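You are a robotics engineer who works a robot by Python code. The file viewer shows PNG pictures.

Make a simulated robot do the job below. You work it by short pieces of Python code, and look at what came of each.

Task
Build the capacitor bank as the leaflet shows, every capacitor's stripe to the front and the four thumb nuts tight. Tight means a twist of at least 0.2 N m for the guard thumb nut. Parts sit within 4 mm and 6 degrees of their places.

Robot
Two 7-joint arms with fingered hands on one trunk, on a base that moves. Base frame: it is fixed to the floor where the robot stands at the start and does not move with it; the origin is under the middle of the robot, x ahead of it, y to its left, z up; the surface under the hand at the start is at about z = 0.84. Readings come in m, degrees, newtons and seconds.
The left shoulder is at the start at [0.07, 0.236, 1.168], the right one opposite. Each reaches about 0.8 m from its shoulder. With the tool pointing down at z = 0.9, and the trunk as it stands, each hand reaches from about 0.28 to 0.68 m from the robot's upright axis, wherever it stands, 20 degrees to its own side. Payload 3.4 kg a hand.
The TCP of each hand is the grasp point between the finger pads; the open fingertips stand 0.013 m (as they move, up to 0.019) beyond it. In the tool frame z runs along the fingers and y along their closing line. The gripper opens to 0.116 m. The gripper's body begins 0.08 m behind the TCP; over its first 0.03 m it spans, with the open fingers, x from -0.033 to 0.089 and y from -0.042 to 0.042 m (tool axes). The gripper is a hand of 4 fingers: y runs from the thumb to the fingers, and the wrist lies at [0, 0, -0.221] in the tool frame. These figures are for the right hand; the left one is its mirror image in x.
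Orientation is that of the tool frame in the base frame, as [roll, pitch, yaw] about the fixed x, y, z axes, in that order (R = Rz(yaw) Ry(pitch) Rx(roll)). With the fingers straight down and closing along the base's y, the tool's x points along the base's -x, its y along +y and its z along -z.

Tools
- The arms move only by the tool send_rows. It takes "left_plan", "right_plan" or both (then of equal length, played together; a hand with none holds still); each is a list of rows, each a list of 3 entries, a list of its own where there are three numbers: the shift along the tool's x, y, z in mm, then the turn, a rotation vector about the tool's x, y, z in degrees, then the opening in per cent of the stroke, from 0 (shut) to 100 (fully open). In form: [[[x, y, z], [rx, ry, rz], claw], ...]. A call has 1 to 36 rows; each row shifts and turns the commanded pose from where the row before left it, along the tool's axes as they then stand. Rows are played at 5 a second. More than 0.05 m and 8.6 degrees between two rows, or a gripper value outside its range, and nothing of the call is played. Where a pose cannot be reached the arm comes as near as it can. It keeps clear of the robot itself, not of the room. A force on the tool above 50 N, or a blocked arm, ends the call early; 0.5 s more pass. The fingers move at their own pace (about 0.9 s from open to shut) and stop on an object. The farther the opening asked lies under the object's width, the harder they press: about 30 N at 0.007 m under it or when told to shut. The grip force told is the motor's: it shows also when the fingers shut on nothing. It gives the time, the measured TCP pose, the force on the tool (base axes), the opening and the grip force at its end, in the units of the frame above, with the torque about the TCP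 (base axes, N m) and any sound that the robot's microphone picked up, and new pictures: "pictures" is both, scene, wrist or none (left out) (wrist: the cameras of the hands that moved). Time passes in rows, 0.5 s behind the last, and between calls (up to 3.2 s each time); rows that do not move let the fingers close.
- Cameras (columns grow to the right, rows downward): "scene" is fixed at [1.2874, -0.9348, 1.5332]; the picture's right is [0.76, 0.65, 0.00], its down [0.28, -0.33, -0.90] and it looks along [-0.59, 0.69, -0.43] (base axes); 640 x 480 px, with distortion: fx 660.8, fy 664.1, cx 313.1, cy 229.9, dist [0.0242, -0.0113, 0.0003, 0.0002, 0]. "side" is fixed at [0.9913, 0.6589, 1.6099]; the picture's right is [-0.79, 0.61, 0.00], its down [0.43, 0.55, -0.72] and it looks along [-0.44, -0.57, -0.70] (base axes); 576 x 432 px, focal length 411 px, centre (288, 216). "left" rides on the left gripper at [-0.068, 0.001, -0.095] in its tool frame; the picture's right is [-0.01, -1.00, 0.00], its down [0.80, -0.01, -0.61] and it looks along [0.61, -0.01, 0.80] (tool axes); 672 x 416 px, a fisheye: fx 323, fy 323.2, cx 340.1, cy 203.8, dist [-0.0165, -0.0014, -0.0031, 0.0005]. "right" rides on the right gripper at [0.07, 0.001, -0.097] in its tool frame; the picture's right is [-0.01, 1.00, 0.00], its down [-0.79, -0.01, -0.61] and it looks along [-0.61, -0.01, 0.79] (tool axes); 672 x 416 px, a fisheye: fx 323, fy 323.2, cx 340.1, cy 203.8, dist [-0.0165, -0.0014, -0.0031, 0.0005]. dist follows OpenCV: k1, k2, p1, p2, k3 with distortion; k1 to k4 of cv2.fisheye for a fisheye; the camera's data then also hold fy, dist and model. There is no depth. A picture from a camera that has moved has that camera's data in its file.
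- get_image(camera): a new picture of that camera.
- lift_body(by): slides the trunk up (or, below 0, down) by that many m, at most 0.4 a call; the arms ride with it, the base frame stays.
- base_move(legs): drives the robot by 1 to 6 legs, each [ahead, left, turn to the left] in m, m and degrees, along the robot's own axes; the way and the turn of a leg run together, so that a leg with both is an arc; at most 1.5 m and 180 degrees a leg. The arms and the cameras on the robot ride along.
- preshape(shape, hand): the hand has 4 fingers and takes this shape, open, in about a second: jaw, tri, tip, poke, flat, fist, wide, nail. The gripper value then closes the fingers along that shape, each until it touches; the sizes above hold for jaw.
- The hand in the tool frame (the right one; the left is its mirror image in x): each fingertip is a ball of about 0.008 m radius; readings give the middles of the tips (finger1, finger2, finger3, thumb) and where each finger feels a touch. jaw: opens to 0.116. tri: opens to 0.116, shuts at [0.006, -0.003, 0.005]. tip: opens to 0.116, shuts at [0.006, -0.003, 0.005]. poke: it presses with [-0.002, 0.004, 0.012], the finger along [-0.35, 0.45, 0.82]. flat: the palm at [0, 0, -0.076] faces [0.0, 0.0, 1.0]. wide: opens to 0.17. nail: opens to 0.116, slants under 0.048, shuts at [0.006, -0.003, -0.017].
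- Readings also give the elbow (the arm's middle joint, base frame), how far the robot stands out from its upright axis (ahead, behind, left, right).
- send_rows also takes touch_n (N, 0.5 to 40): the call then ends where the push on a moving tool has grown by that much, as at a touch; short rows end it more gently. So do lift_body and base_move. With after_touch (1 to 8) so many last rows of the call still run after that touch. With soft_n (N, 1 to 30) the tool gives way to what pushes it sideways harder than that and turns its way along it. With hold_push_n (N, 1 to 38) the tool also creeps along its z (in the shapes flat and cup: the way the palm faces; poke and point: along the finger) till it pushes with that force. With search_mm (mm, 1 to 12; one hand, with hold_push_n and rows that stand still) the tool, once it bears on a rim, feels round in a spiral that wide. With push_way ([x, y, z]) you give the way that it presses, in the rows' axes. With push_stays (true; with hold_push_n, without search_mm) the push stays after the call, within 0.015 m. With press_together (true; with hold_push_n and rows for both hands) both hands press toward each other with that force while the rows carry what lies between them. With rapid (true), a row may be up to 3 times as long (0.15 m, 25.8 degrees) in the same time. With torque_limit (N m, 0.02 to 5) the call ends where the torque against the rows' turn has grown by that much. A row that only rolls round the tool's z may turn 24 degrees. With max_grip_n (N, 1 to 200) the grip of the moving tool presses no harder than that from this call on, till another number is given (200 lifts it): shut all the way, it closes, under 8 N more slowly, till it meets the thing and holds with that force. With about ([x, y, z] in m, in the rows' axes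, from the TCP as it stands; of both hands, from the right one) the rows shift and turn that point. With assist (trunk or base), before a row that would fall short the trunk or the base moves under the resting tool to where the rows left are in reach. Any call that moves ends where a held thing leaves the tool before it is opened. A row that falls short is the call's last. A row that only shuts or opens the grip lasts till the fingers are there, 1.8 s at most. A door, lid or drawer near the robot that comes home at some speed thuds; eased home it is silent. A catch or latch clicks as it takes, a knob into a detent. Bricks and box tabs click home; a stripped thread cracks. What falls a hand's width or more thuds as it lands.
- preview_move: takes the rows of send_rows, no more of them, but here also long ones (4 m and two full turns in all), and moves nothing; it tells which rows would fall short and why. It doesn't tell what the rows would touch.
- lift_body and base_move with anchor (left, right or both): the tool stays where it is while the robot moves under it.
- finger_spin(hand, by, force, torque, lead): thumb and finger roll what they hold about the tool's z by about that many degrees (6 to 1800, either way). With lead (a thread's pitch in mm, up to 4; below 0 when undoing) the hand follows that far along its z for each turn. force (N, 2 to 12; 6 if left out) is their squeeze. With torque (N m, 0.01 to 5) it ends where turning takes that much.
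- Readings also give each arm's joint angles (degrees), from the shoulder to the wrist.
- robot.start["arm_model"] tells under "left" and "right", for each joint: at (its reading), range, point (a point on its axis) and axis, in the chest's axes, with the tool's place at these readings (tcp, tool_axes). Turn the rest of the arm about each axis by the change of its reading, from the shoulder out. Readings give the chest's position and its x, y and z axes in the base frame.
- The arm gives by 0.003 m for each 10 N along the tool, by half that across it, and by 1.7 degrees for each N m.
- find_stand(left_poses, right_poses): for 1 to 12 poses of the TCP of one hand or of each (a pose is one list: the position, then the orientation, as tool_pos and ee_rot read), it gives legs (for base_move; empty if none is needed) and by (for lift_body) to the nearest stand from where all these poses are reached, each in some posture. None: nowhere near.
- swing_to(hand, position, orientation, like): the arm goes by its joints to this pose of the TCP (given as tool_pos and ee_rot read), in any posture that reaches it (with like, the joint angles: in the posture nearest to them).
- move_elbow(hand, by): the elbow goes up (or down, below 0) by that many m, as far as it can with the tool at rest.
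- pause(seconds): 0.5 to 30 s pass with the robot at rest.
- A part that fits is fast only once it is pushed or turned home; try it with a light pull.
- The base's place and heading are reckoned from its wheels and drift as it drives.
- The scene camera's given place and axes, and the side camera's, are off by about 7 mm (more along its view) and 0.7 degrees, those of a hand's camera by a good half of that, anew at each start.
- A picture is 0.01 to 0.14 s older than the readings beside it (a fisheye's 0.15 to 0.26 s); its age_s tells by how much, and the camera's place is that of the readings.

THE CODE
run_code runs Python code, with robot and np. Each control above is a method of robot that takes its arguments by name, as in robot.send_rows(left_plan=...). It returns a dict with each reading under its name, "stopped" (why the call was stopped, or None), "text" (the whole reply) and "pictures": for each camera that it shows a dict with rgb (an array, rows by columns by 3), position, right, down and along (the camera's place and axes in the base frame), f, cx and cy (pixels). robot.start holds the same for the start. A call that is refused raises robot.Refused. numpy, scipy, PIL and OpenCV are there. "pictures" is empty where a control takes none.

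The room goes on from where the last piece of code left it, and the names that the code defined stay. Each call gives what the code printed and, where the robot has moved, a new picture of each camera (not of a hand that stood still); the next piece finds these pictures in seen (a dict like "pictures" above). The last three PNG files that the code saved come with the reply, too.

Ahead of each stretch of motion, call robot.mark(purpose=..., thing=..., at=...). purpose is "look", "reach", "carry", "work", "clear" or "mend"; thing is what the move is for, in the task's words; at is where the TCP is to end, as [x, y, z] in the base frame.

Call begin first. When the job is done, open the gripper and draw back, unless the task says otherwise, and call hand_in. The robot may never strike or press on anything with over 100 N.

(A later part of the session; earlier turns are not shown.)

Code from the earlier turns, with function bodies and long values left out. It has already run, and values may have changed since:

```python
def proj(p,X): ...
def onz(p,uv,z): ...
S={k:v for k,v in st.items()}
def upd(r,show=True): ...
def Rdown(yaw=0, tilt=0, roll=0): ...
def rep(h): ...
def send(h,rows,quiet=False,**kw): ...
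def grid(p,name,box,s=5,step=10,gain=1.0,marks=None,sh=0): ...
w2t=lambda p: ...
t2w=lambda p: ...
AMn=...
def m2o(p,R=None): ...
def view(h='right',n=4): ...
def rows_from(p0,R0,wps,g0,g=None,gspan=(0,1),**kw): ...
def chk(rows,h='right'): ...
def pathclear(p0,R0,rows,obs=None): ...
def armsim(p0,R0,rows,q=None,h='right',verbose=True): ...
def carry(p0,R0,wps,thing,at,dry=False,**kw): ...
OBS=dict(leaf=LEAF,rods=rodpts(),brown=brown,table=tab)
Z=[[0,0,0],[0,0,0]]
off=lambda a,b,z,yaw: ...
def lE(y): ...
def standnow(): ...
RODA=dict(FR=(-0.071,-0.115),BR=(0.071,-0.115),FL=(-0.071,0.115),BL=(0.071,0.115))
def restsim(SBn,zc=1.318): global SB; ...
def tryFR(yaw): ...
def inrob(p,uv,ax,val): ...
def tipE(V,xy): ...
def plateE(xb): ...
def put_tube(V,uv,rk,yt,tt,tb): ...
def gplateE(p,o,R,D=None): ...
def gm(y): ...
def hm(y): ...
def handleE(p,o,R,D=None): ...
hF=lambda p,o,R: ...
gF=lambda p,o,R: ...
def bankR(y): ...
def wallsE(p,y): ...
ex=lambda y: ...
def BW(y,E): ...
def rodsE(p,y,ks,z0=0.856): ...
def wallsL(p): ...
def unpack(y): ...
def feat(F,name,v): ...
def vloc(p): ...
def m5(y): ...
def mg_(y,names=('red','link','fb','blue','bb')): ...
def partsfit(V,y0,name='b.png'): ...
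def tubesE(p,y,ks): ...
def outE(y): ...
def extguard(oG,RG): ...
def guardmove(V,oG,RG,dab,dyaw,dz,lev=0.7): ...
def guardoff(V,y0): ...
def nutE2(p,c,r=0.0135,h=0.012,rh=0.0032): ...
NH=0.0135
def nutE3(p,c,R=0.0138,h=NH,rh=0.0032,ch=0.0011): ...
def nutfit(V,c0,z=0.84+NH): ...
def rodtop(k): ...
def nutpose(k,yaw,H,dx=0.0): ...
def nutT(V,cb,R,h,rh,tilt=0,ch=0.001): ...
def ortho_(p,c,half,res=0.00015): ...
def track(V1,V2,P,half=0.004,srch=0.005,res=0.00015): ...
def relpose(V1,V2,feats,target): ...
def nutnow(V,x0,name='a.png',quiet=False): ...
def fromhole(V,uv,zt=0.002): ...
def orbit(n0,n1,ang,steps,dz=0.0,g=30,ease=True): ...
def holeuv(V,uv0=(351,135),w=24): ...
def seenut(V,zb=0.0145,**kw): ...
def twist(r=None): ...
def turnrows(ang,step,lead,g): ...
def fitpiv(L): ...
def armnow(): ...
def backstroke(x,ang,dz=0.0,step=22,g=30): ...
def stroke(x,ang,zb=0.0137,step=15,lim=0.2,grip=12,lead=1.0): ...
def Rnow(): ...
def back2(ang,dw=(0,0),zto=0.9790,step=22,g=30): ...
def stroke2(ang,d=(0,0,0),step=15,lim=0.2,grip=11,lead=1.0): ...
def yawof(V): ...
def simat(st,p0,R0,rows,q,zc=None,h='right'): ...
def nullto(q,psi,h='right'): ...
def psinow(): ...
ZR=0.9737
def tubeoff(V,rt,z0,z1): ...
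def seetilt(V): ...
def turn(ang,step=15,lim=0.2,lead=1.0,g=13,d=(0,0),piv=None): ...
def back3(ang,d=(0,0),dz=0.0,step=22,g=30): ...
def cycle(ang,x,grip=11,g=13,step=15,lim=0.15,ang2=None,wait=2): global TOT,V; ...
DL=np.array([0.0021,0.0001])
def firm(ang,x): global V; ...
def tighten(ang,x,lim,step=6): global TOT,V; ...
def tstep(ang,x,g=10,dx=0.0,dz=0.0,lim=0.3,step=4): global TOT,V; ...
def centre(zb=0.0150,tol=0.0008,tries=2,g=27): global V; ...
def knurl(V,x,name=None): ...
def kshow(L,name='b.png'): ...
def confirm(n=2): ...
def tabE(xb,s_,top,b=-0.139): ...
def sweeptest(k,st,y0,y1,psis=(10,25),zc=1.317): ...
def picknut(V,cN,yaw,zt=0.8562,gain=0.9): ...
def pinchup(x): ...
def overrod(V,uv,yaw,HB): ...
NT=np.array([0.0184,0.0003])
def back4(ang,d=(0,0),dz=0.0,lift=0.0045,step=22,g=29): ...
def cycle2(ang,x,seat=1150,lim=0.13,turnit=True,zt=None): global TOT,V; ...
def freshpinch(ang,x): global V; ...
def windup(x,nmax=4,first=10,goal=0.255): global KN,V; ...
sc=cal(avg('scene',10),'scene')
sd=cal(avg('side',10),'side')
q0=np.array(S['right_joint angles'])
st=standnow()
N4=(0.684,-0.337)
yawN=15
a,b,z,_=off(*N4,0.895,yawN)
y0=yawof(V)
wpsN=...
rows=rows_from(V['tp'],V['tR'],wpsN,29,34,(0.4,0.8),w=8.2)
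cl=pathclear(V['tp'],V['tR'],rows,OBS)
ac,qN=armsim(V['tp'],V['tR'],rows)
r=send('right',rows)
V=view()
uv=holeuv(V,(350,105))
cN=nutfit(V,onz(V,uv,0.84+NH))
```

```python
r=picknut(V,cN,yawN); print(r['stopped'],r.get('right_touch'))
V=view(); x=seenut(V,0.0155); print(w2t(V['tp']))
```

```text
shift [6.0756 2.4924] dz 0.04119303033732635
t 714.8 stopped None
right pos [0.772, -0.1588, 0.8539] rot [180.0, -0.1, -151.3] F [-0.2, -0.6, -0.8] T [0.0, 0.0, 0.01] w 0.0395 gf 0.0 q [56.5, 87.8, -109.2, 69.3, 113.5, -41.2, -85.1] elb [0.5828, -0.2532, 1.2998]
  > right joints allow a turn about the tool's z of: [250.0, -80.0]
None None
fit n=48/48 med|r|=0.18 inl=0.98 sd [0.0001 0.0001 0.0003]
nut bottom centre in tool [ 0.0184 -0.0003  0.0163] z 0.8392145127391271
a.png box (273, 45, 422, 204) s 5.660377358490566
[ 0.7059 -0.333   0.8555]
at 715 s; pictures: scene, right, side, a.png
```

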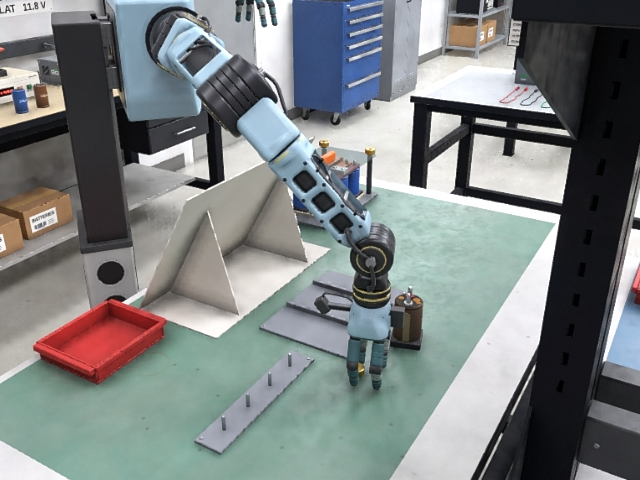

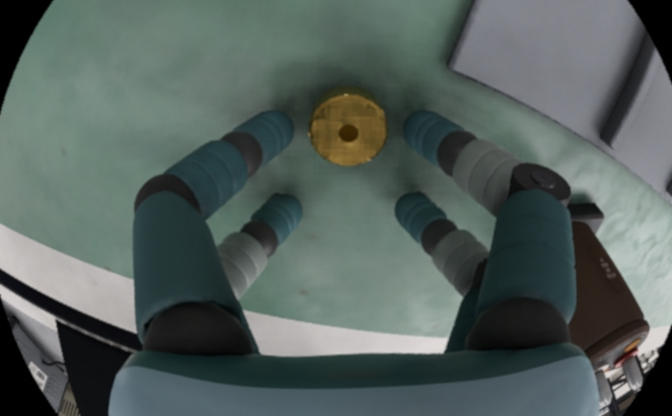

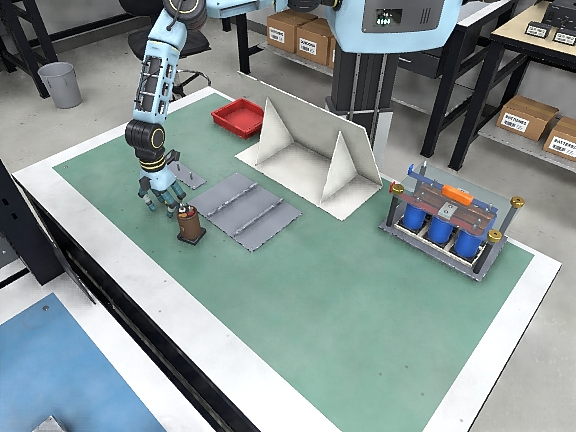

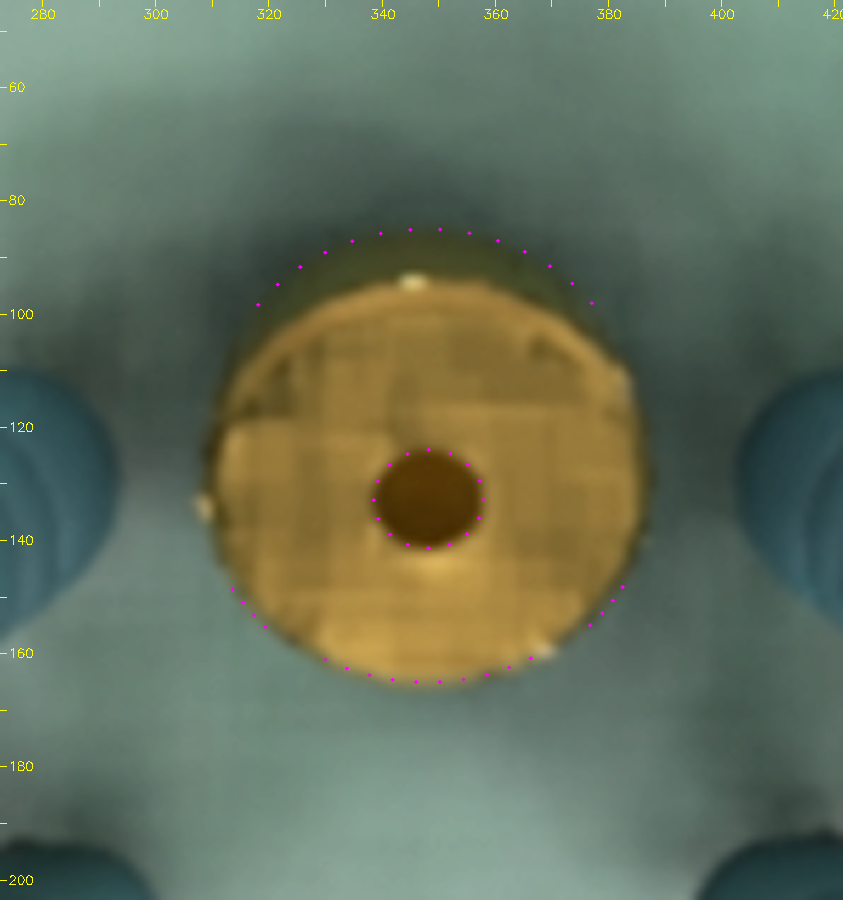

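```python
r=pinchup(x); V=view(); x=seenut(V,0.015); HN=np.array([x[0],x[1],0.001]); HB=x.copy()
q0=np.array(S['right_joint angles']); st=standnow(); y0=yawof(V)
print(w2t(rodtop('FR')),st)
def tofr(yawF,V=V):
    pH,RH=nutpose('FR',yawF,0.042,0.004); y1=yawF+11.3; f=lambda u:Rdown(y0+(y1-y0)*u)
    wps=[(np.r_[V['tp'][:2],0.93],V['tR'],0.04),(t2w([0.60,-0.24,1.0]),f(0.12),0.08),(t2w([0.56,0.10,1.04]),f(0.42),0.08),(t2w([0.42,0.21,1.05]),f(0.68),0.06),(t2w([0.29,0.185,1.045]),f(0.9),0.05),(pH,RH)]
    return wps,pH,RH
wps,pH,RH=tofr(195)
rows=rows_from(V['tp'],V['tR'],wps,13,w=8.2); print(len(rows),w2t(pH)); pathclear(V['tp'],V['tR'],rows,OBS); ac,qF=armsim(V['tp'],V['tR'],rows)
print(robot.preview_move(right_plan=rows[:36])['text'][:400])
print(simat(st,V['tp'],V['tR'],rows,q0)[::2].round())
pS=rodtop('FR')+[0,0,0.003]-RH.apply(HN); rs=orbit(NT+DL,NT+DL,200,14,g=13)
pathclear(pS,RH,rs,OBS); print(simat(st,pS,RH,rs,qF).round()); print(AMn['right']['rg'])
```

```text
[-0.1699 -0.4451  0.5872]
t 716.7 stopped None
right pos [0.7722, -0.1602, 0.854] rot [180.0, 0.0, -151.3] F [0.7, 0.0, 0.1] T [-0.02, -0.01, 0.02] w 0.0218 gf 9.9 q [56.2, 87.6, -109.3, 68.9, 113.9, -41.1, -85.5] elb [0.5803, -0.2527, 1.2978]
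  > right joints allow a turn about the tool's z of: [250.0, -80.0]
[[0.0195, 0.0181, 0.0042], [-0.019, 0.006, 0.0001], [-0.0192, -0.0075, 0.0011], [0.0188, -0.0185, 0.0041]] [[0.0186, 0.0134, 0.0042], None, None, [0.0193, -0.0131, 0.0042]]
fit n=51/48 med|r|=0.19 inl=0.86 sd [0.0001 0.0001 0.0003]
nut bottom centre in tool [0.0187 0.0001 0.0141] z 0.841112834608389
a.png box (274, 45, 424, 207) s 5.555555555555555
[0.228  0.1544 0.9754] (np.float64(0.05279012766596842), np.float64(-0.11939085653219099), np.float64(49.11047544070817), 1.3263)
28 [0.206  0.1486 1.0324]
clearance mm,row,sphere {'leaf': (83, 22, 21), 'rods': (47, 27, 12), 'brown': (37, 2, 9), 'table': (12, 0, 6)}
arm clearance mm 91 row 27 Dmax 0.496 q end [  76.    7.  -92.  108.   76.  -91. -134.] psi -10 elbow [ 0.4576 -0.0236  1.2575]
every row is in reach
right fingertips at the last pose, as now bent (base frame): [[0.199, 0.185, 1.025], [0.16, 0.178, 1.029], [0.154, 0.189, 1.028], [0.181, 0.218, 1.025]]
[[ 146.   46.  501. -380. 1297.   56.   89. -109.   70.  114.  -41.  -86.    0.]
 [ 158.   37.  481. -406. 1321.   61.   97. -104.   79.  105.  -49.  -81.    0.]
 [ 172.   27.  447. -436. 1347.   63.  108.  -97.  101.   93.  -57.  -74.    0.]
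 [ 175.   21.  439. -441. 1355.   63.  111.  -91.  118.   86.  -63.  -70.    0.]
 [ 157.   13.  474. -413. 1336.   65.  101.  -85.  122.   83.  -71.  -69.    0.]
 [ 147.    5.  516. -358. 1307.   67.   85.  -81.  118.   81.  -78.  -71.    0.]
 [ 139.   -2.  544. -285. 1285.   70.   68.  -80.  109.   80.  -85.  -77.    0.]
 [ 120.   -6.  550. -209. 1274.   73.   52.  -80.  100.   79.  -88.  -85.    0.]
 [ 105.   -8.  544. -163. 1271.   75.   42.  -81.   96.   79.  -90.  -96.    0.]
 [  99.   -9.  531. -120. 1271.   76.   33.  -83.   93.   79.  -91. -105.    0.]
 [ 101.   -9.  515.  -87. 1270.   77.   26.  -84.   92.   79.  -91. -114.    0.]
 [  99.   -9.  505.  -70. 1269.   77.   21.  -86.   96.   79.  -91. -122.    0.]
 [ 105.   -9.  493.  -56. 1266.   77.   17.  -87.  101.   78.  -91. -129.    0.]
 [ 101.  -10.  474.  -35. 1260.   76.   11.  -90.  107.   77.  -91. -133.    0.]
 [  90.  -10.  459.  -22. 1256.   76.    7.  -92.  109.   76.  -91. -134.    0.]]
clearance mm,row,sphere {'leaf': (69, 13, 3), 'rods': (6, 8, 18), 'brown': (522, 12, 3), 'table': (189, 11, 0)}
[[  65.  -10.  456.  -27. 1235.   72.    8.  -98.  106.   70.  -85. -136.    0.]
 [  63.  -11.  454.  -27. 1232.   71.    7.  -97.  105.   70.  -86. -128.    0.]
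 [  59.  -12.  451.  -27. 1226.   70.    7.  -96.  104.   69.  -87. -114.    0.]
 [  53.  -14.  448.  -28. 1220.   68.    6.  -94.  102.   67.  -88. -100.    0.]
 [  47.  -16.  446.  -29. 1214.   67.    6.  -92.  101.   66.  -90.  -86.    0.]
 [  41.  -18.  445.  -32. 1208.   65.    7.  -91.  101.   65.  -91.  -73.    0.]
 [  36.  -20.  445.  -36. 1202.   63.    7.  -89.  100.   64.  -92.  -59.    0.]
 [  30.  -22.  445.  -40. 1195.   62.    8.  -87.  100.   62.  -94.  -45.    0.]
 [  26.  -24.  445.  -45. 1189.   60.    8.  -85.  100.   61.  -95.  -31.    0.]
 [  20.  -27.  445.  -51. 1181.   58.    9.  -83.  101.   59.  -96.  -17.    0.]
 [  13.  -29.  445.  -58. 1174.   56.   10.  -81.  102.   57.  -98.   -3.    0.]
 [   6.  -32.  444.  -65. 1166.   54.   11.  -79.  103.   55. -100.   11.    0.]
 [  -1.  -34.  441.  -72. 1157.   51.   11.  -77.  104.   53. -102.   25.    0.]
 [  -9.  -37.  438.  -79. 1147.   48.   12.  -75.  106.   51. -104.   40.    0.]
 [ -15.  -39.  435.  -83. 1142.   47.   12.  -74.  106.   50. -105.   47.    0.]]
[[ -66.  170.]
 [ -23.  147.]
 [-147.  147.]
 [   2.  144.]
 [-164.  164.]
 [-115.  115.]
 [-172.  172.]]
at 717 s; pictures: scene, right, side, a.png
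```

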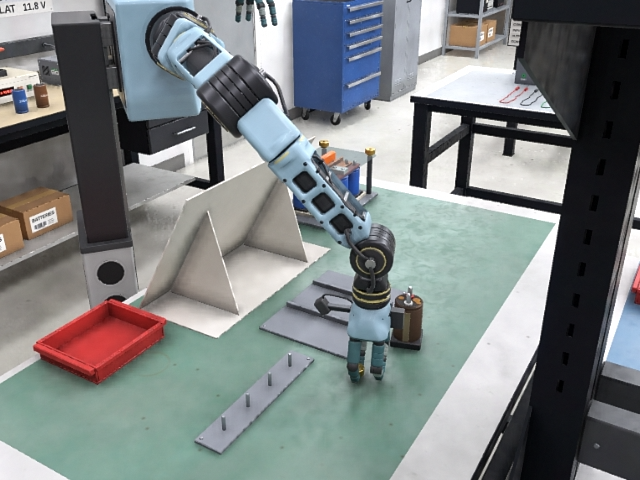

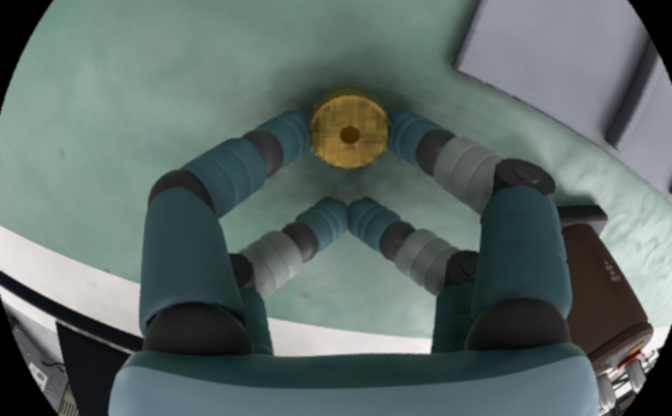

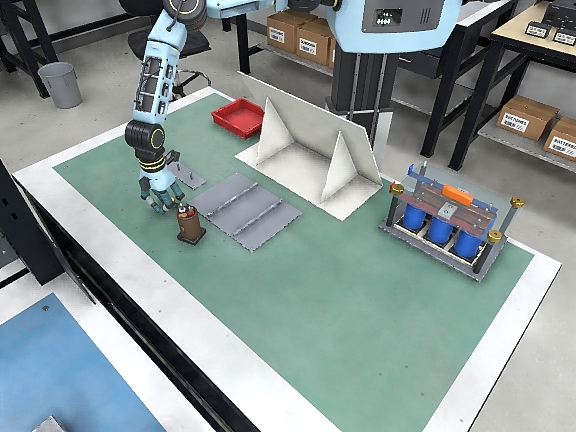

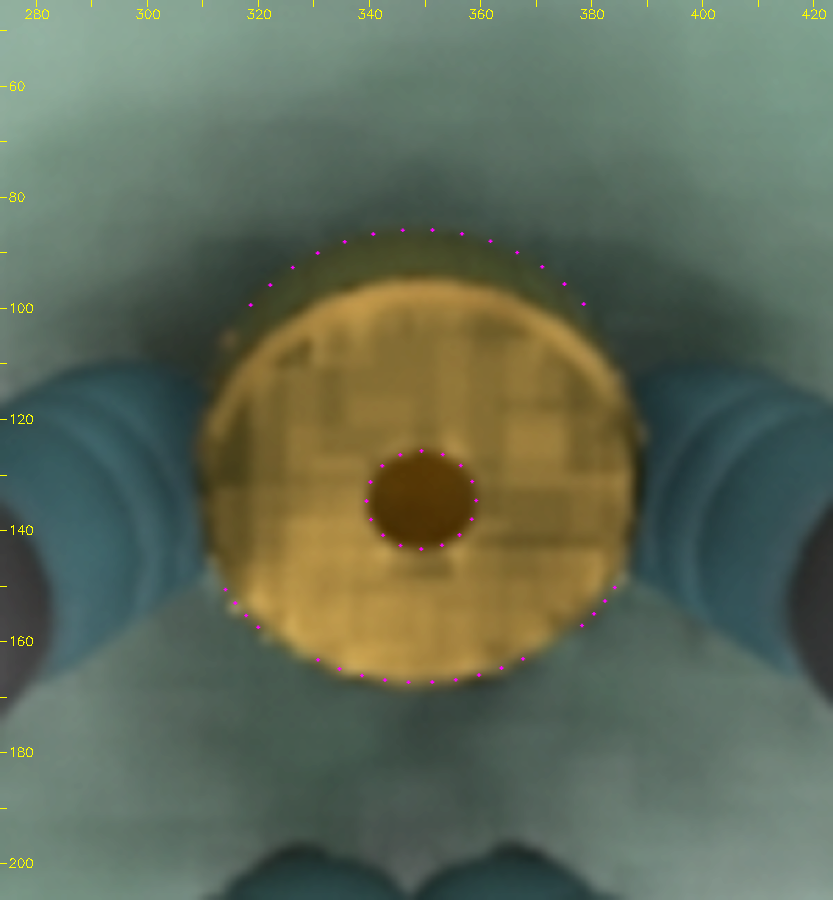

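```python
for psi in (10,20,30):
    qq=nullto(qF,psi); o=simat(st,pS,RH,rs,qq); print(psi,qq.round()); print(o[[0,4,8,11,14]].round())
# if the elbow is raised now instead
for psi in (60,75):
    qq=nullto(q0,psi); o=simat(st,V['tp'],V['tR'],rows,qq); print('now',psi,qq.round()); print(o[[0,10,20,-1]].round())
    o=simat(st,pS,RH,rs,o[-1,5:12]); print(o[[0,7,14]].round())
```

```text
10 [  92.    4. -104.  108.   88.  -76. -132.]
[[ 103.   10.  452.   -5. 1304.   88.    4. -110.  106.   82.  -71. -132.    0.]
 [  98.    7.  449.   -4. 1292.   85.    3. -108.  101.   81.  -73.  -81.    0.]
 [  89.    4.  459.  -15. 1281.   83.    6. -105.  100.   80.  -76.  -24.    0.]
 [  80.    1.  471.  -28. 1273.   81.   10. -104.  103.   77.  -77.   21.    0.]
 [  73.   -2.  479.  -39. 1262.   78.   13. -102.  106.   75.  -80.   60.    0.]]
20 [ 100.    2. -110.  108.   94.  -68. -132.]
[[ 118.   20.  440.    4. 1338.   95.    0. -116.  106.   88.  -63. -131.    0.]
 [ 120.   19.  437.    7. 1333.   94.   -1. -115.  101.   90.  -64.  -81.    0.]
 [ 114.   20.  446.    0. 1333.   94.    2. -116.  100.   90.  -64.  -23.    0.]
 [ 102.   20.  457.   -9. 1336.   95.    5. -116.  103.   89.  -64.   22.    0.]
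 [  91.   20.  464.  -15. 1338.   96.    7. -117.  106.   88.  -63.   63.    0.]]
30 [ 108.   -1. -116.  108.  101.  -60. -133.]
[[ 118.   31.  421.   12. 1372.  103.   -4. -122.  106.   96.  -55. -132.    0.]
 [ 126.   33.  413.   16. 1376.  104.   -6. -123.  101.  100.  -54.  -82.    0.]
 [ 117.   39.  411.   14. 1389.  108.   -6. -127.  100.  104.  -50.  -25.    0.]
 [ 102.   45.  408.   10. 1408.  112.   -7. -131.  103.  108.  -45.   19.    0.]
 [  91.   52.  394.    9. 1428.  117.   -9. -134.  106.  112.  -40.   57.    0.]]
now 60 [  87.   86. -143.   69.  118.  -39.  -87.]
[[ 148.   48.  503. -377. 1300.   88.   88. -143.   70.  116.  -40.  -86.    0.]
 [ 147.    8.  518. -355. 1319.   98.   85. -114.  118.   83.  -76.  -71.    0.]
 [ 101.   12.  516.  -79. 1338.   95.   24. -105.   92.   94.  -77. -113.    0.]
 [ 141.   10.  456.   -8. 1332.   93.    5. -105.  109.   88.  -75. -131.    0.]]
[[ 104.   10.  451.   -5. 1306.   88.    3. -111.  106.   82.  -71. -132.    0.]
 [  93.    5.  455.  -10. 1287.   84.    5. -107.  100.   81.  -74.  -39.    0.]
 [  75.   -1.  479.  -38. 1266.   79.   13. -103.  106.   75.  -79.   61.    0.]]
now 75 [  87.   86. -143.   69.  118.  -39.  -87.]
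[[ 148.   48.  503. -377. 1300.   88.   88. -143.   70.  116.  -40.  -86.    0.]
 [ 147.    8.  518. -355. 1319.   98.   85. -114.  118.   83.  -76.  -71.    0.]
 [ 101.   12.  516.  -79. 1338.   95.   24. -105.   92.   94.  -77. -113.    0.]
 [ 141.   10.  456.   -8. 1332.   93.    5. -105.  109.   88.  -75. -131.    0.]]
[[ 104.   10.  451.   -5. 1306.   88.    3. -111.  106.   82.  -71. -132.    0.]
 [  93.    5.  455.  -10. 1287.   84.    5. -107.  100.   81.  -74.  -39.    0.]
 [  75.   -1.  479.  -38. 1266.   79.   13. -103.  106.   75.  -79.   61.    0.]]
at 717 s; pictures: none, as the robot has not moved
```

```python
r=carry(V['tp'],V['tR'],wps,'front right thumb nut',pS)
V=view(); print(w2t(V['tp']),psinow()); armnow(); x=seenut(V,0.0145)
```

```text
rows 28
clearance mm,row,sphere {'leaf': (83, 22, 21), 'rods': (47, 27, 12)}
arm clearance mm 91 row 27 Dmax 0.496 q end [  76.    7.  -92.  108.   76.  -91. -134.] psi -10 elbow [ 0.4576 -0.0236  1.2575]
t 723.7 stopped None
right pos [0.1735, 0.1924, 1.0309] rot [179.7, -0.1, 28.5] F [0.2, 0.2, 0.0] T [-0.02, 0.02, -0.01] w 0.0214 gf 10.1 q [76.3, 7.3, -93.1, 109.0, 75.6, -90.1, -133.8] elb [0.4589, 0.0818, 1.2595]
  > right joints allow a turn about the tool's z of: [320.0, -40.0]
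[0.2063 0.1457 1.0311] -9.005495259145253
arm clearance mm 93 row 0 Dmax 0.380 q end [  76.    7.  -93.  110.   76.  -91. -133.] psi -9 elbow [ 0.4589 -0.0217  1.2592]
fit n=50/48 med|r|=0.34 inl=0.84 sd [0.0002 0.0001 0.0005]
nut bottom centre in tool [ 0.019  -0.0003  0.0138] z 1.0173779805334364
a.png box (273, 45, 423, 207) s 5.555555555555555
at 724 s; pictures: scene, right, side, a.png
```

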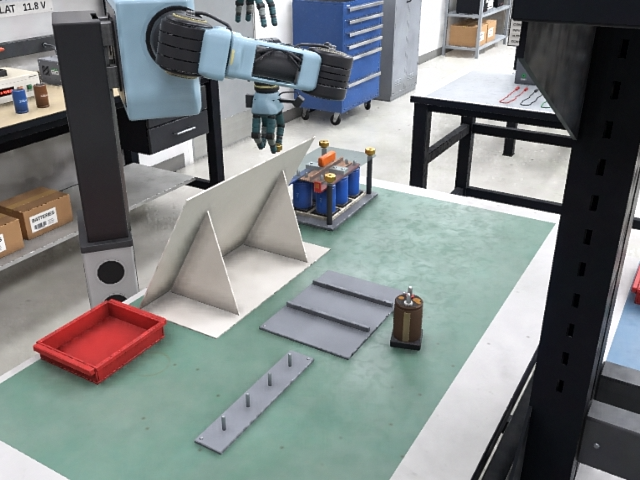

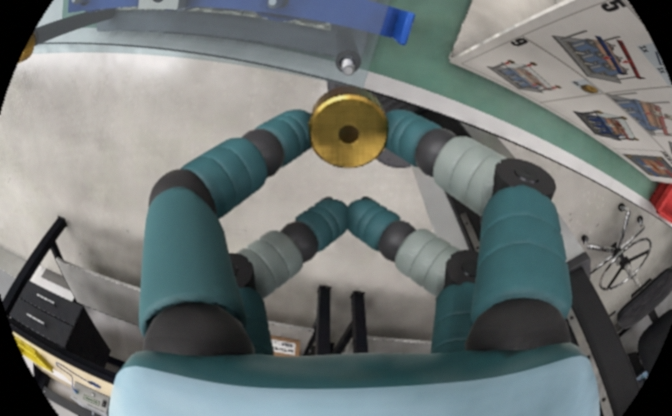

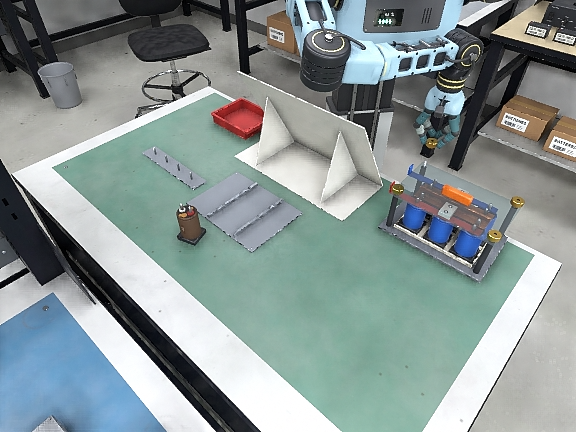

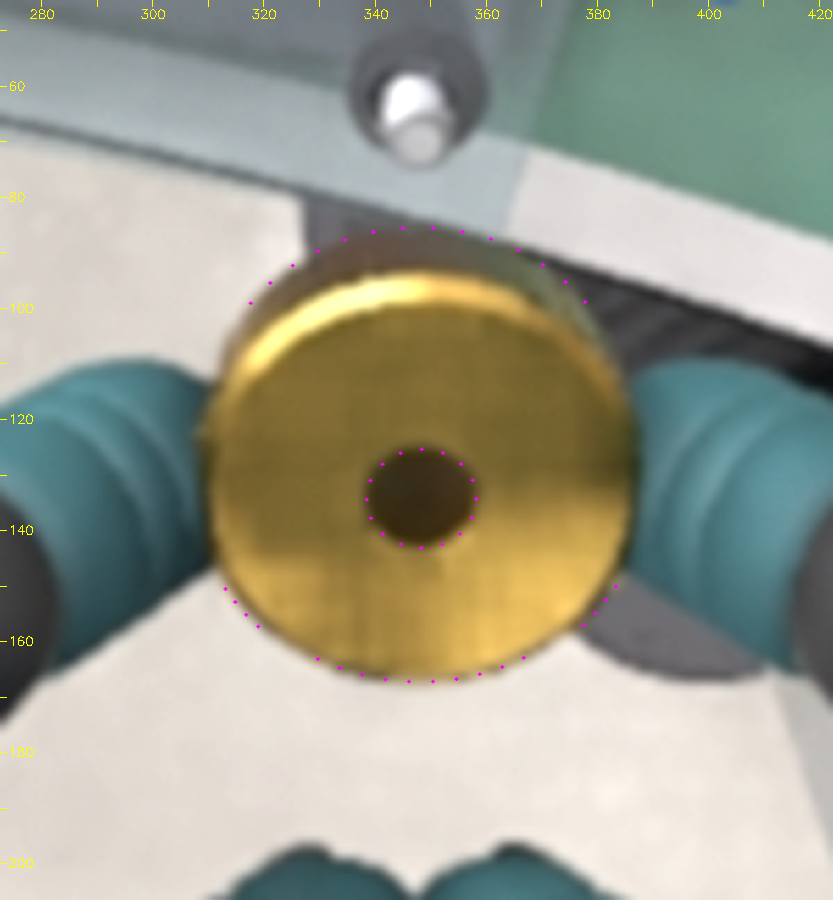

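```python
V1=V; print('rod',w2t(onz(V,np.array([348.0,70.0]),ZR)))
r=robot.move_elbow(hand='right',by=0.10); upd(r); print(r['text'][:200]); rep('right')
V=view(); print(w2t(V['tp']),psinow()); armnow(); x=seenut(V,0.0145)
grid(V,'b.png',(318,40,378,100),s=14,step=5)
```

```text
rod [0.2338 0.1517 0.9737]
t 725.0 stopped None
t: 725.0
left_tool_pos: [-0.1719, 0.4796, 1.2657]
left_ee_rot: [179.8, 0.0, -97.6]
left_ft_force: [0.4, 0.6, 1.0]
left_wrist_torque: [-0.02, -0.01, -0.02]
left_grip_width: 0.116
left_grip_force: 0.1
l
right pos [0.1734, 0.1924, 1.0313] rot [179.7, -0.1, 28.5] F [-0.4, 0.2, 0.0] T [0.0, 0.03, -0.02] w 0.0214 gf 10.6 q [99.5, 2.3, -110.3, 108.9, 92.9, -68.4, -131.6] elb [0.44, 0.0991, 1.3652]
[0.2062 0.1457 1.0315] 19.044062238457958
arm clearance mm 141 row 0 Dmax 0.381 q end [ 100.    2. -110.  109.   93.  -69. -131.] psi 19 elbow [ 0.4454 -0.0042  1.3636]
fit n=48/48 med|r|=0.32 inl=0.71 sd [0.0002 0.0001 0.0005]
nut bottom centre in tool [ 0.0191 -0.0003  0.0135] z 1.0180999681703482
a.png box (272, 45, 423, 207) s 5.555555555555555
at 725 s; pictures: scene, side, a.png, b.png
```

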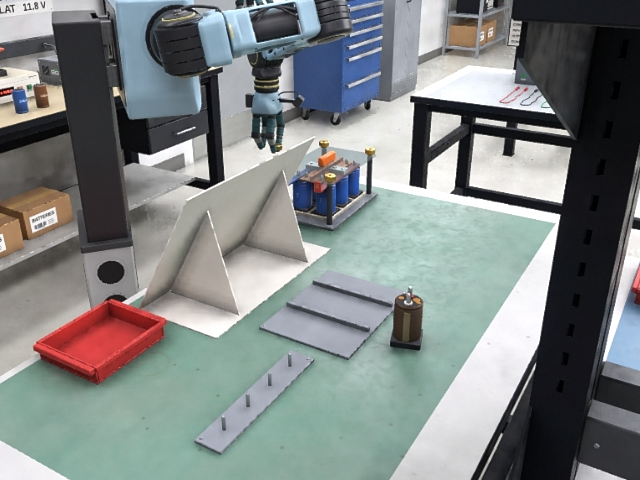

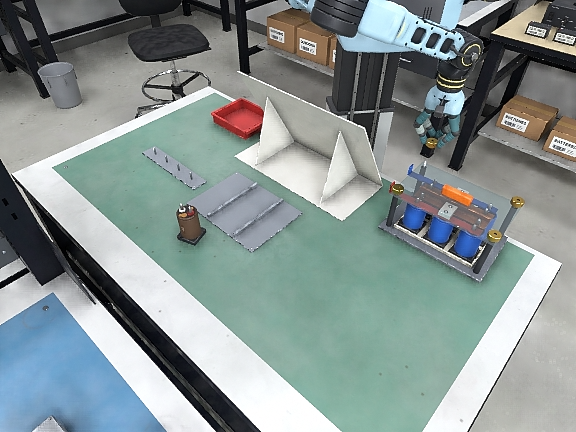

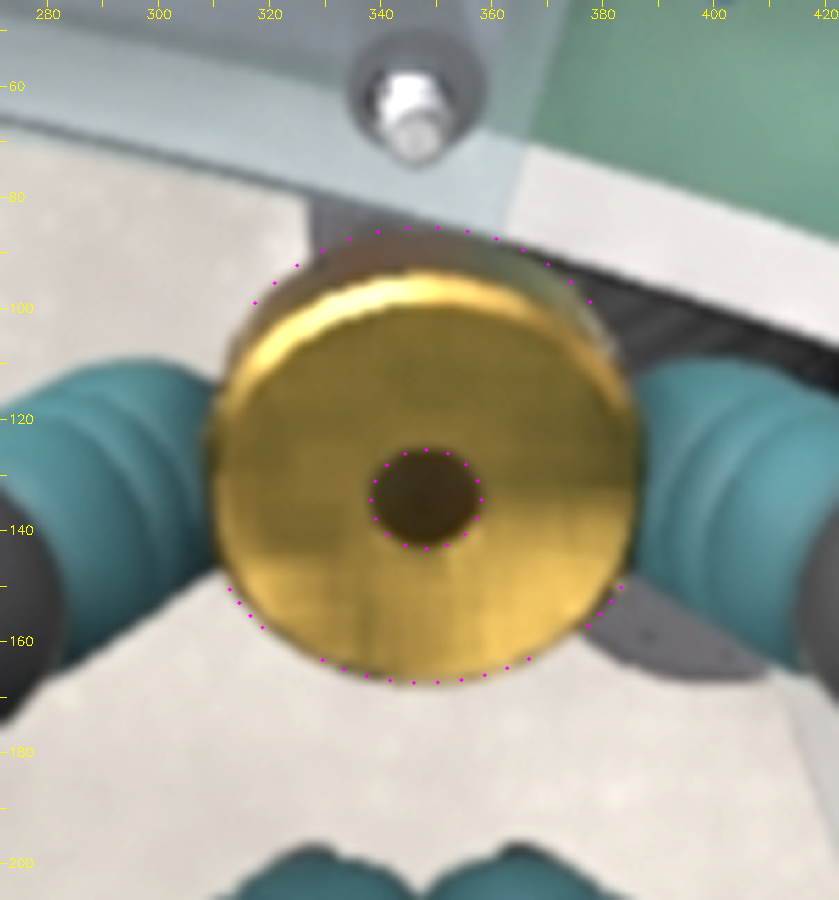

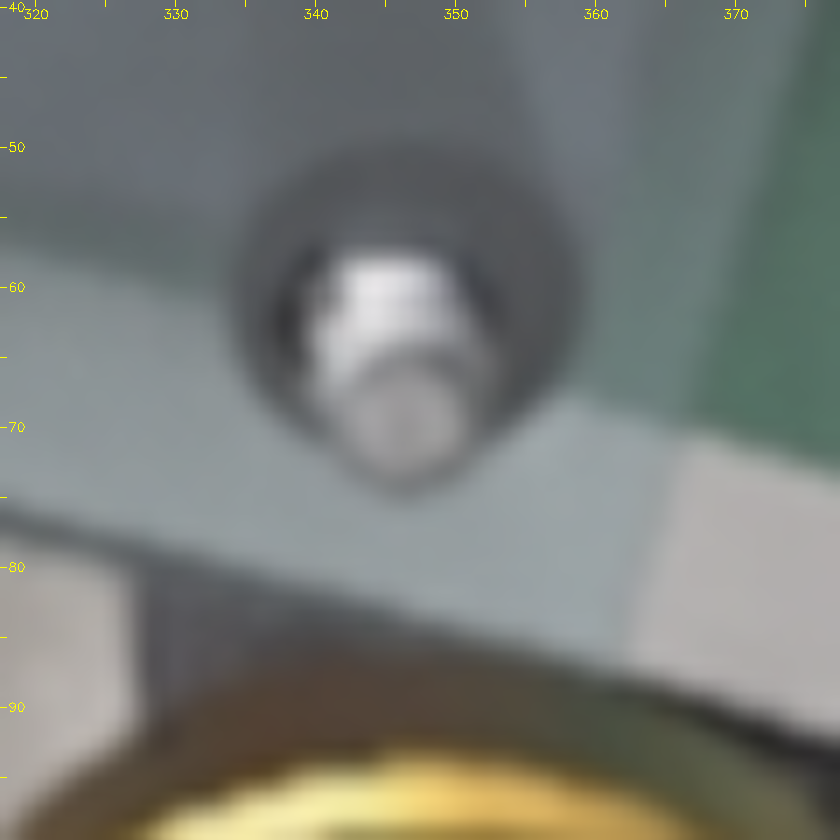

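```python
print(yawof(V)-11.3); xt=seetilt(V)
HB=np.array([0.0188,-0.0003,0.0142]); VH=V
rt,r=overrod(V,np.array([346.5,69.3]),195,HB)
V=view(n=8); print(w2t(V['tp']),V['tR'].inv().apply(rt-V['tp'])-HB); x=seenut(V,0.0145)
grid(VH,'b.png',(150,0,520,130),s=3.2,step=10); grid(V,'c.png',(150,0,520,130),s=3.2,step=10,marks=proj(V,rt[None]))
```

```text
-165.1683608087608
fit n=49/48 med|r|=0.23 inl=0.88 sd [0.0002 0.0001 0.0004 0.7497]
nut [ 0.0186 -0.0003  0.0134 -2.4451] z 1.0181265702626057
a.png box (272, 46, 423, 207) s 5.590062111801243
rod in tool [0.0094 0.0003 0.0437]
[  8.5211   3.2753 -41.4167] 0.037596527386169594
t 727.1 stopped None
right pos [0.1825, 0.1951, 0.9906] rot [-179.9, 0.1, 29.0] F [-0.6, 0.7, -0.6] T [0.03, -0.01, 0.0] w 0.0214 gf 9.6 q [96.5, 2.1, -115.0, 107.0, 89.0, -64.3, -132.7] elb [0.4427, 0.0997, 1.347]
  > right joints allow a turn about the tool's z of: [300.0, -40.0]
[0.2159 0.147  0.9928] [ 0.     -0.0002  0.0048]
fit n=51/48 med|r|=0.23 inl=0.84 sd [0.0001 0.0001 0.0003]
nut bottom centre in tool [ 0.0185 -0.0004  0.0144] z 0.9782635856679749
a.png box (272, 46, 422, 207) s 5.590062111801243
at 727 s; pictures: scene, right, side, a.png, b.png, c.png
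```

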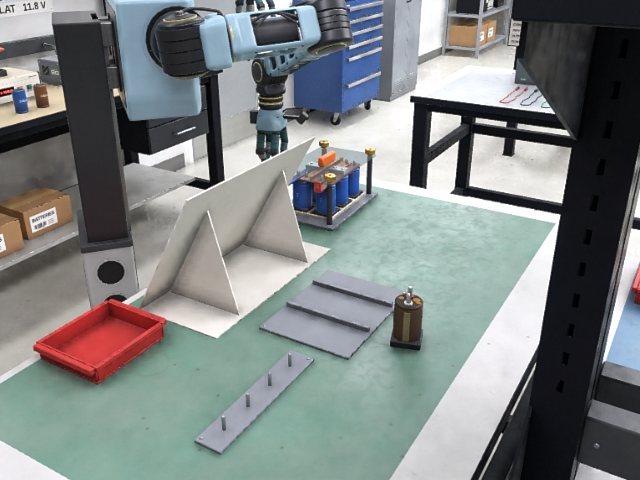

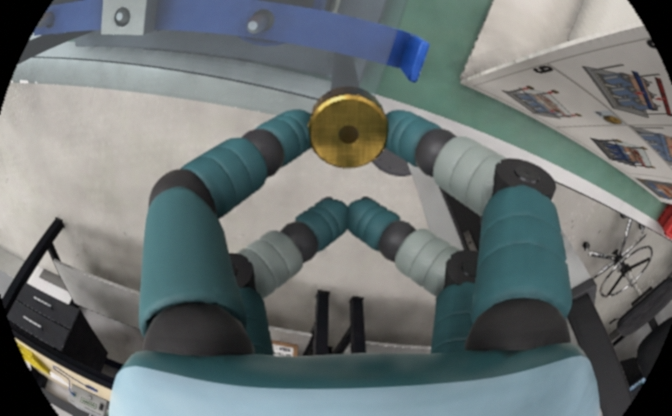

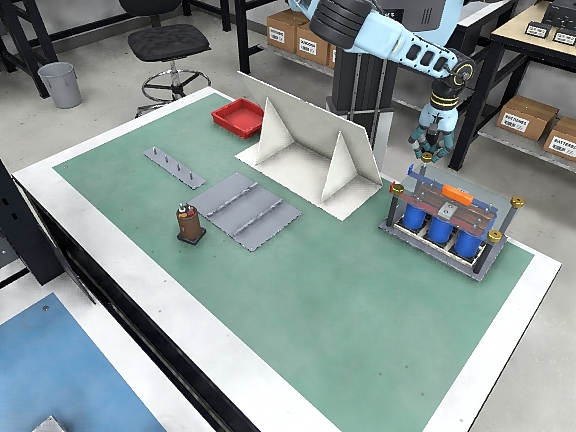

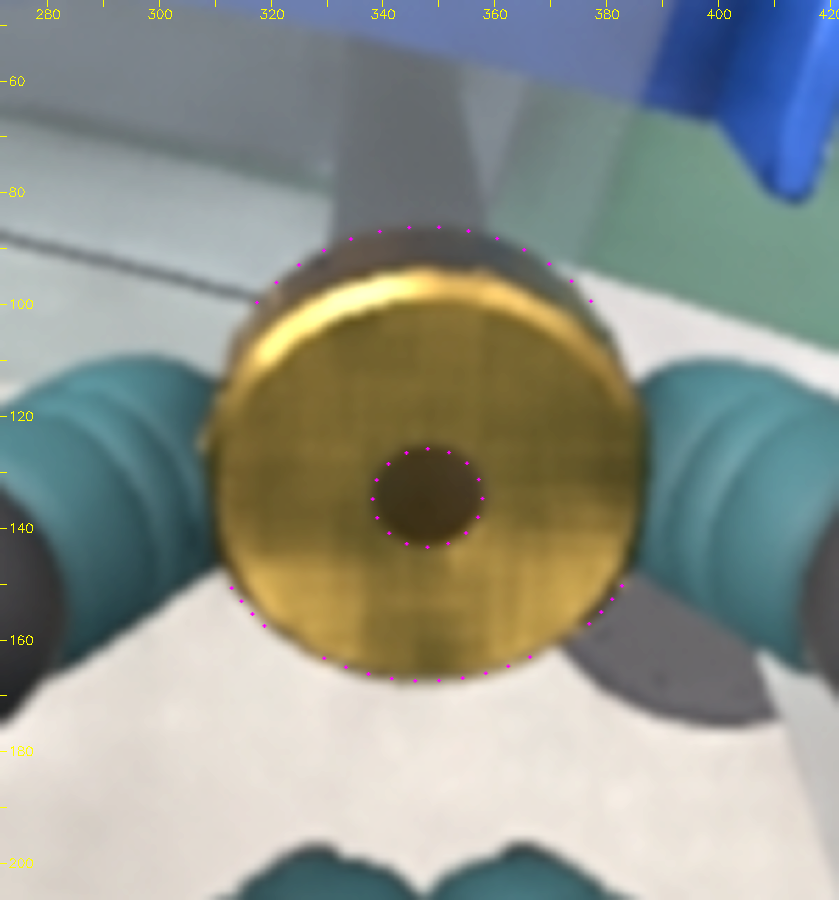

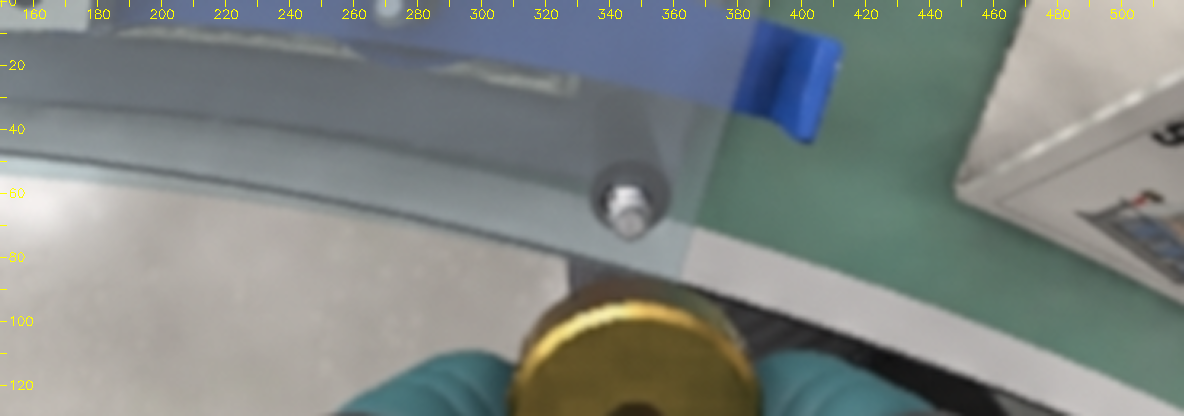

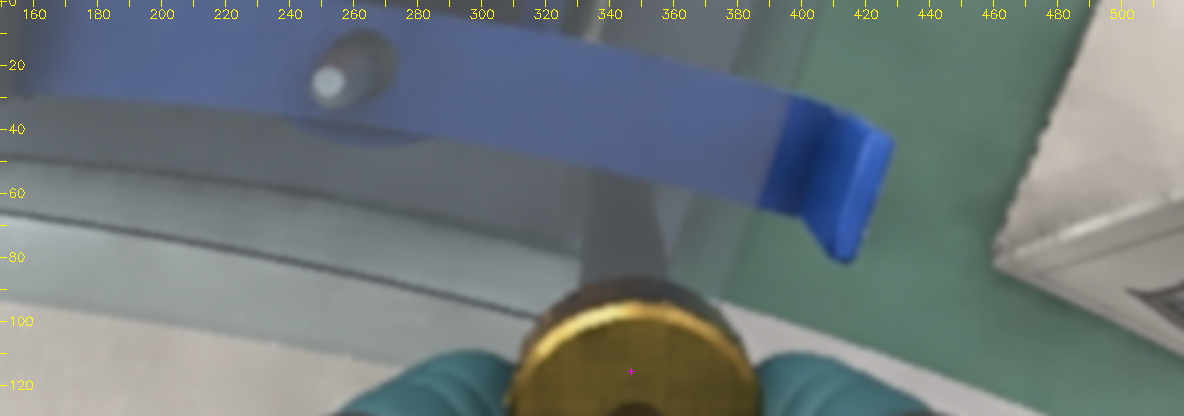

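```python
feats=[(onz(VH,np.array([402,42.]),0.963),0.005),(onz(VH,np.array([410,16.]),0.963),0.005),(onz(VH,np.array([449,59.]),0.846),0.015),(onz(VH,np.array([380,33.]),0.947),0.005)]
rt2=relpose(VH,V,feats,rt); print('rod in tool',V['tR'].inv().apply(rt2-V['tp']),'nut',x)
for u1,u2 in(((401.5,44.2),(413,82)),((412.3,14.5),(428.3,44)),((447.5,59),(460,82.3)),((271,1.8),(252.3,25))):
    zs=np.arange(0.83,0.98,0.0005); P=np.array([onz(VH,np.array(u1,float),z) for z in zs]); e=np.linalg.norm(proj(V,P)-u2,axis=1); i=e.argmin(); print(w2t(P[i]),(proj(V,P[i:i+1])[0]-u2).round(2))
```

```text
[0.2538 0.128  0.963 ] [0.  0.9] 0.94
[0.2686 0.1283 0.963 ] [0.   1.05] 0.97
[0.2421 0.0554 0.846 ] [-0.3   1.35] 0.94
[0.2537 0.1379 0.947 ] [0.3  0.75] 0.93
x [ 0.07  0.73 -0.58  0.08  0.09 -0.05] res [ 0.  -0.3  0.3  0.1  0.1 -0.  -0.5  0.2]
rod in tool [ 0.0192 -0.0012  0.0196] nut [ 0.0185 -0.0004  0.0144]
[0.2523 0.1275 0.961 ] [ 2.48 -0.69]
[0.2697 0.1258 0.956 ] [ 1.65 -0.76]
[0.2426 0.0607 0.8565] [ 1.19 -0.58]
[0.2586 0.1983 0.958 ] [0.83 0.64]
at 727 s; pictures: none, as the robot has not moved
```

```python
rows=[[[0.2,-0.7,1.5],[0,0,0],13]]+[[[0,0,2.2],[0,0,0],13] for i in range(3)]+[[[0,0,1.5],[0,0,0],13] for i in range(5)]
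r=send('right',rows,touch_n=3); twist(r)
V=view(n=8); print(w2t(V['tp'])); xt=seetilt(V)
```

```text
t 729.3 stopped stopped in row 9 (right hand): the force on the tool changed by as much as was asked; the commanded pose now lies on the row's line, as far along as the tool got
right pos [0.1804, 0.1954, 0.9801] rot [-180.0, 0.1, 29.0] F [-3.1, -1.6, -0.3] T [0.01, 0.04, 0.01] w 0.0215 gf 10.4 q [95.1, 1.5, -116.2, 106.0, 87.6, -63.4, -132.5] elb [0.4398, 0.1006, 1.3382]
  > right joints allow a turn about the tool's z of: [310.0, -30.0]
  > stopped in row 9 (right hand): the force on the tool changed by as much as was asked; the commanded pose now lies on the row's line, as far along as the tool got
  force in tool [-3.5 -0.1  0.3] twist on the hand about the nut 0.008
[0.2145 0.1474 0.9816]
fit n=52/48 med|r|=0.09 inl=0.94 sd [0.0002 0.0001 0.0003 0.6284]
nut [ 0.0181 -0.0007  0.0141  0.2638] z 0.9674120142009269
a.png box (272, 47, 421, 208) s 5.590062111801243
at 729 s; pictures: scene, right, side, a.png
```

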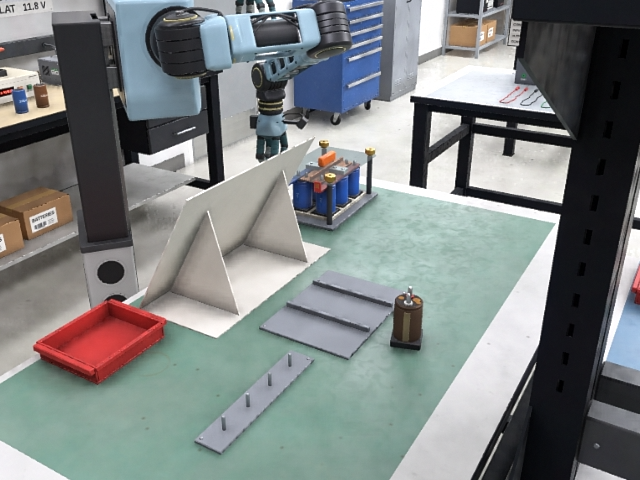

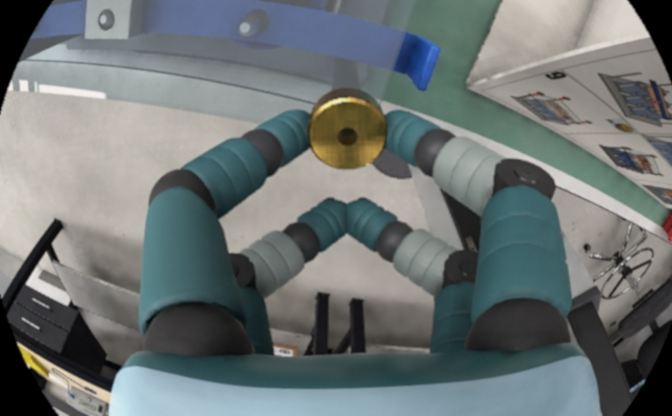

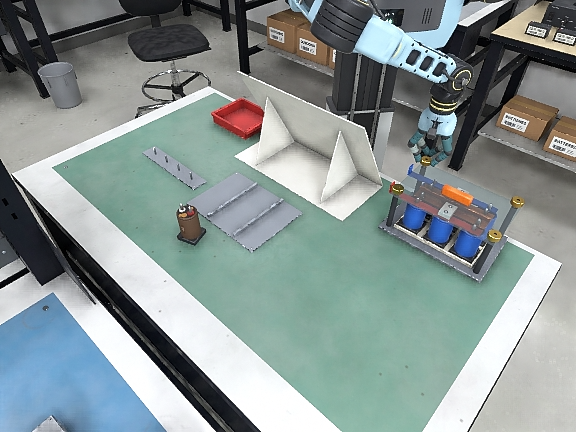

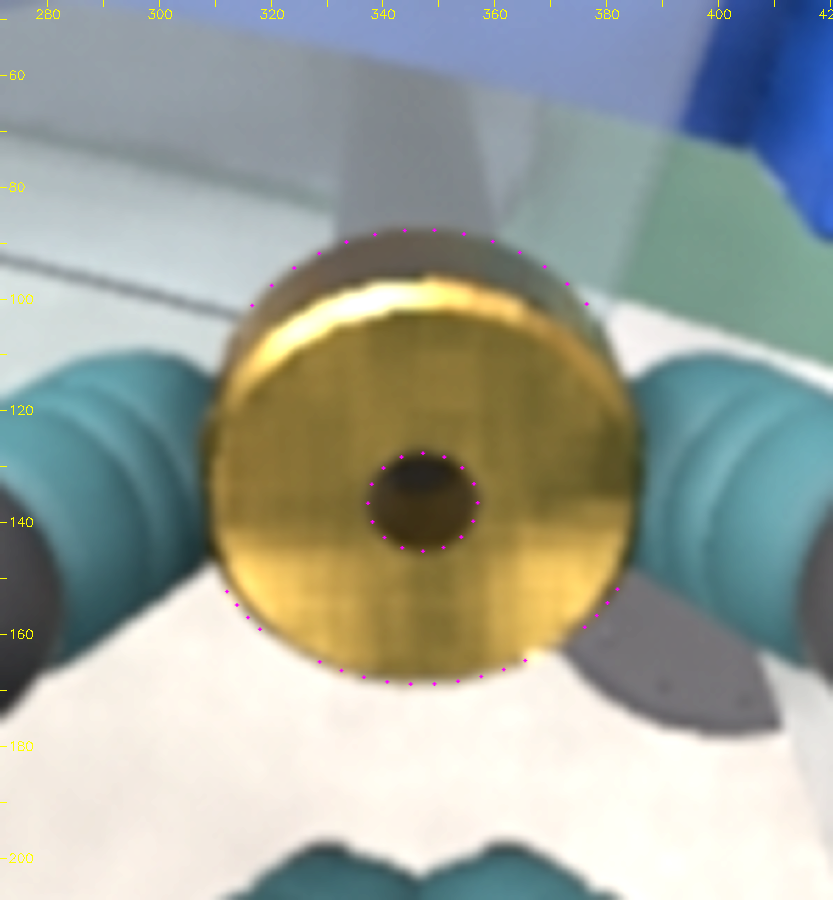

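```python
rs=orbit(NT+DL,NT+DL,205,17,g=13); ac,_=armsim(V['tp'],V['tR'],rs); cl=pathclear(V['tp'],V['tR'],rs,OBS); chk(orbit(NT+DL,NT+DL,205,28,g=13)); assert ac>0.05
robot.mark(purpose='work',thing='front right thumb nut',at=[float(v) for v in S['right_tool_pos']])
rows=turnrows(205,12,1.0,13); rows[0][0][0]-=0.6; rows[0][0][2]+=0.7; rows[1][0][2]+=0.6; y0=S['right_ee_rot'][2]
r=send('right',rows,about=[*map(float,NT+DL),0.0],torque_limit=0.15,rapid=True); twist(r); TOT=round((y0-S['right_ee_rot'][2]+10)%360-10,1); LOG=[]; print(TOT,r.get('right_touch'),psinow())
V=view(); x=seenut(V,0.015); armnow()
```

```text
arm clearance mm 86 row 16 Dmax 0.411 q end [  95.    9. -116.  108.   87.  -64.   67.] psi 19 elbow [ 0.4694 -0.0221  1.3361]
clearance mm,row,sphere {'leaf': (66, 15, 3), 'rods': (1, 10, 18), 'brown': (518, 14, 3), 'table': (187, 13, 0)}
t 733.5 stopped None
right pos [0.2179, 0.2067, 0.9784] rot [179.8, -0.7, -176.2] F [-7.6, -0.1, 0.8] T [-0.03, 0.04, 0.01] w 0.0202 gf 10.3 q [94.5, 9.3, -115.7, 107.3, 86.5, -64.0, 66.5] elb [0.4715, 0.084, 1.3317]
  > right joints allow a turn about the tool's z of: [110.0, -230.0]
  force in tool [ 7.6  0.4 -0.7] twist on the hand about the nut 0.017
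205.2 [[0.0186, 0.0129, 0.0035], None, None, [0.019, -0.0134, 0.0036]] 18.09104544205115
fit n=51/48 med|r|=0.16 inl=0.92 sd [0.0001 0.0001 0.0003]
nut bottom centre in tool [0.0196 0.0005 0.0148] z 0.9653950126078887
a.png box (275, 43, 425, 204) s 5.590062111801243
arm clearance mm 86 row 0 Dmax 0.386 q end [  95.   10. -116.  108.   87.  -64.   67.] psi 18 elbow [ 0.4713 -0.025   1.3308]
at 734 s; pictures: scene, right, side, a.png
```

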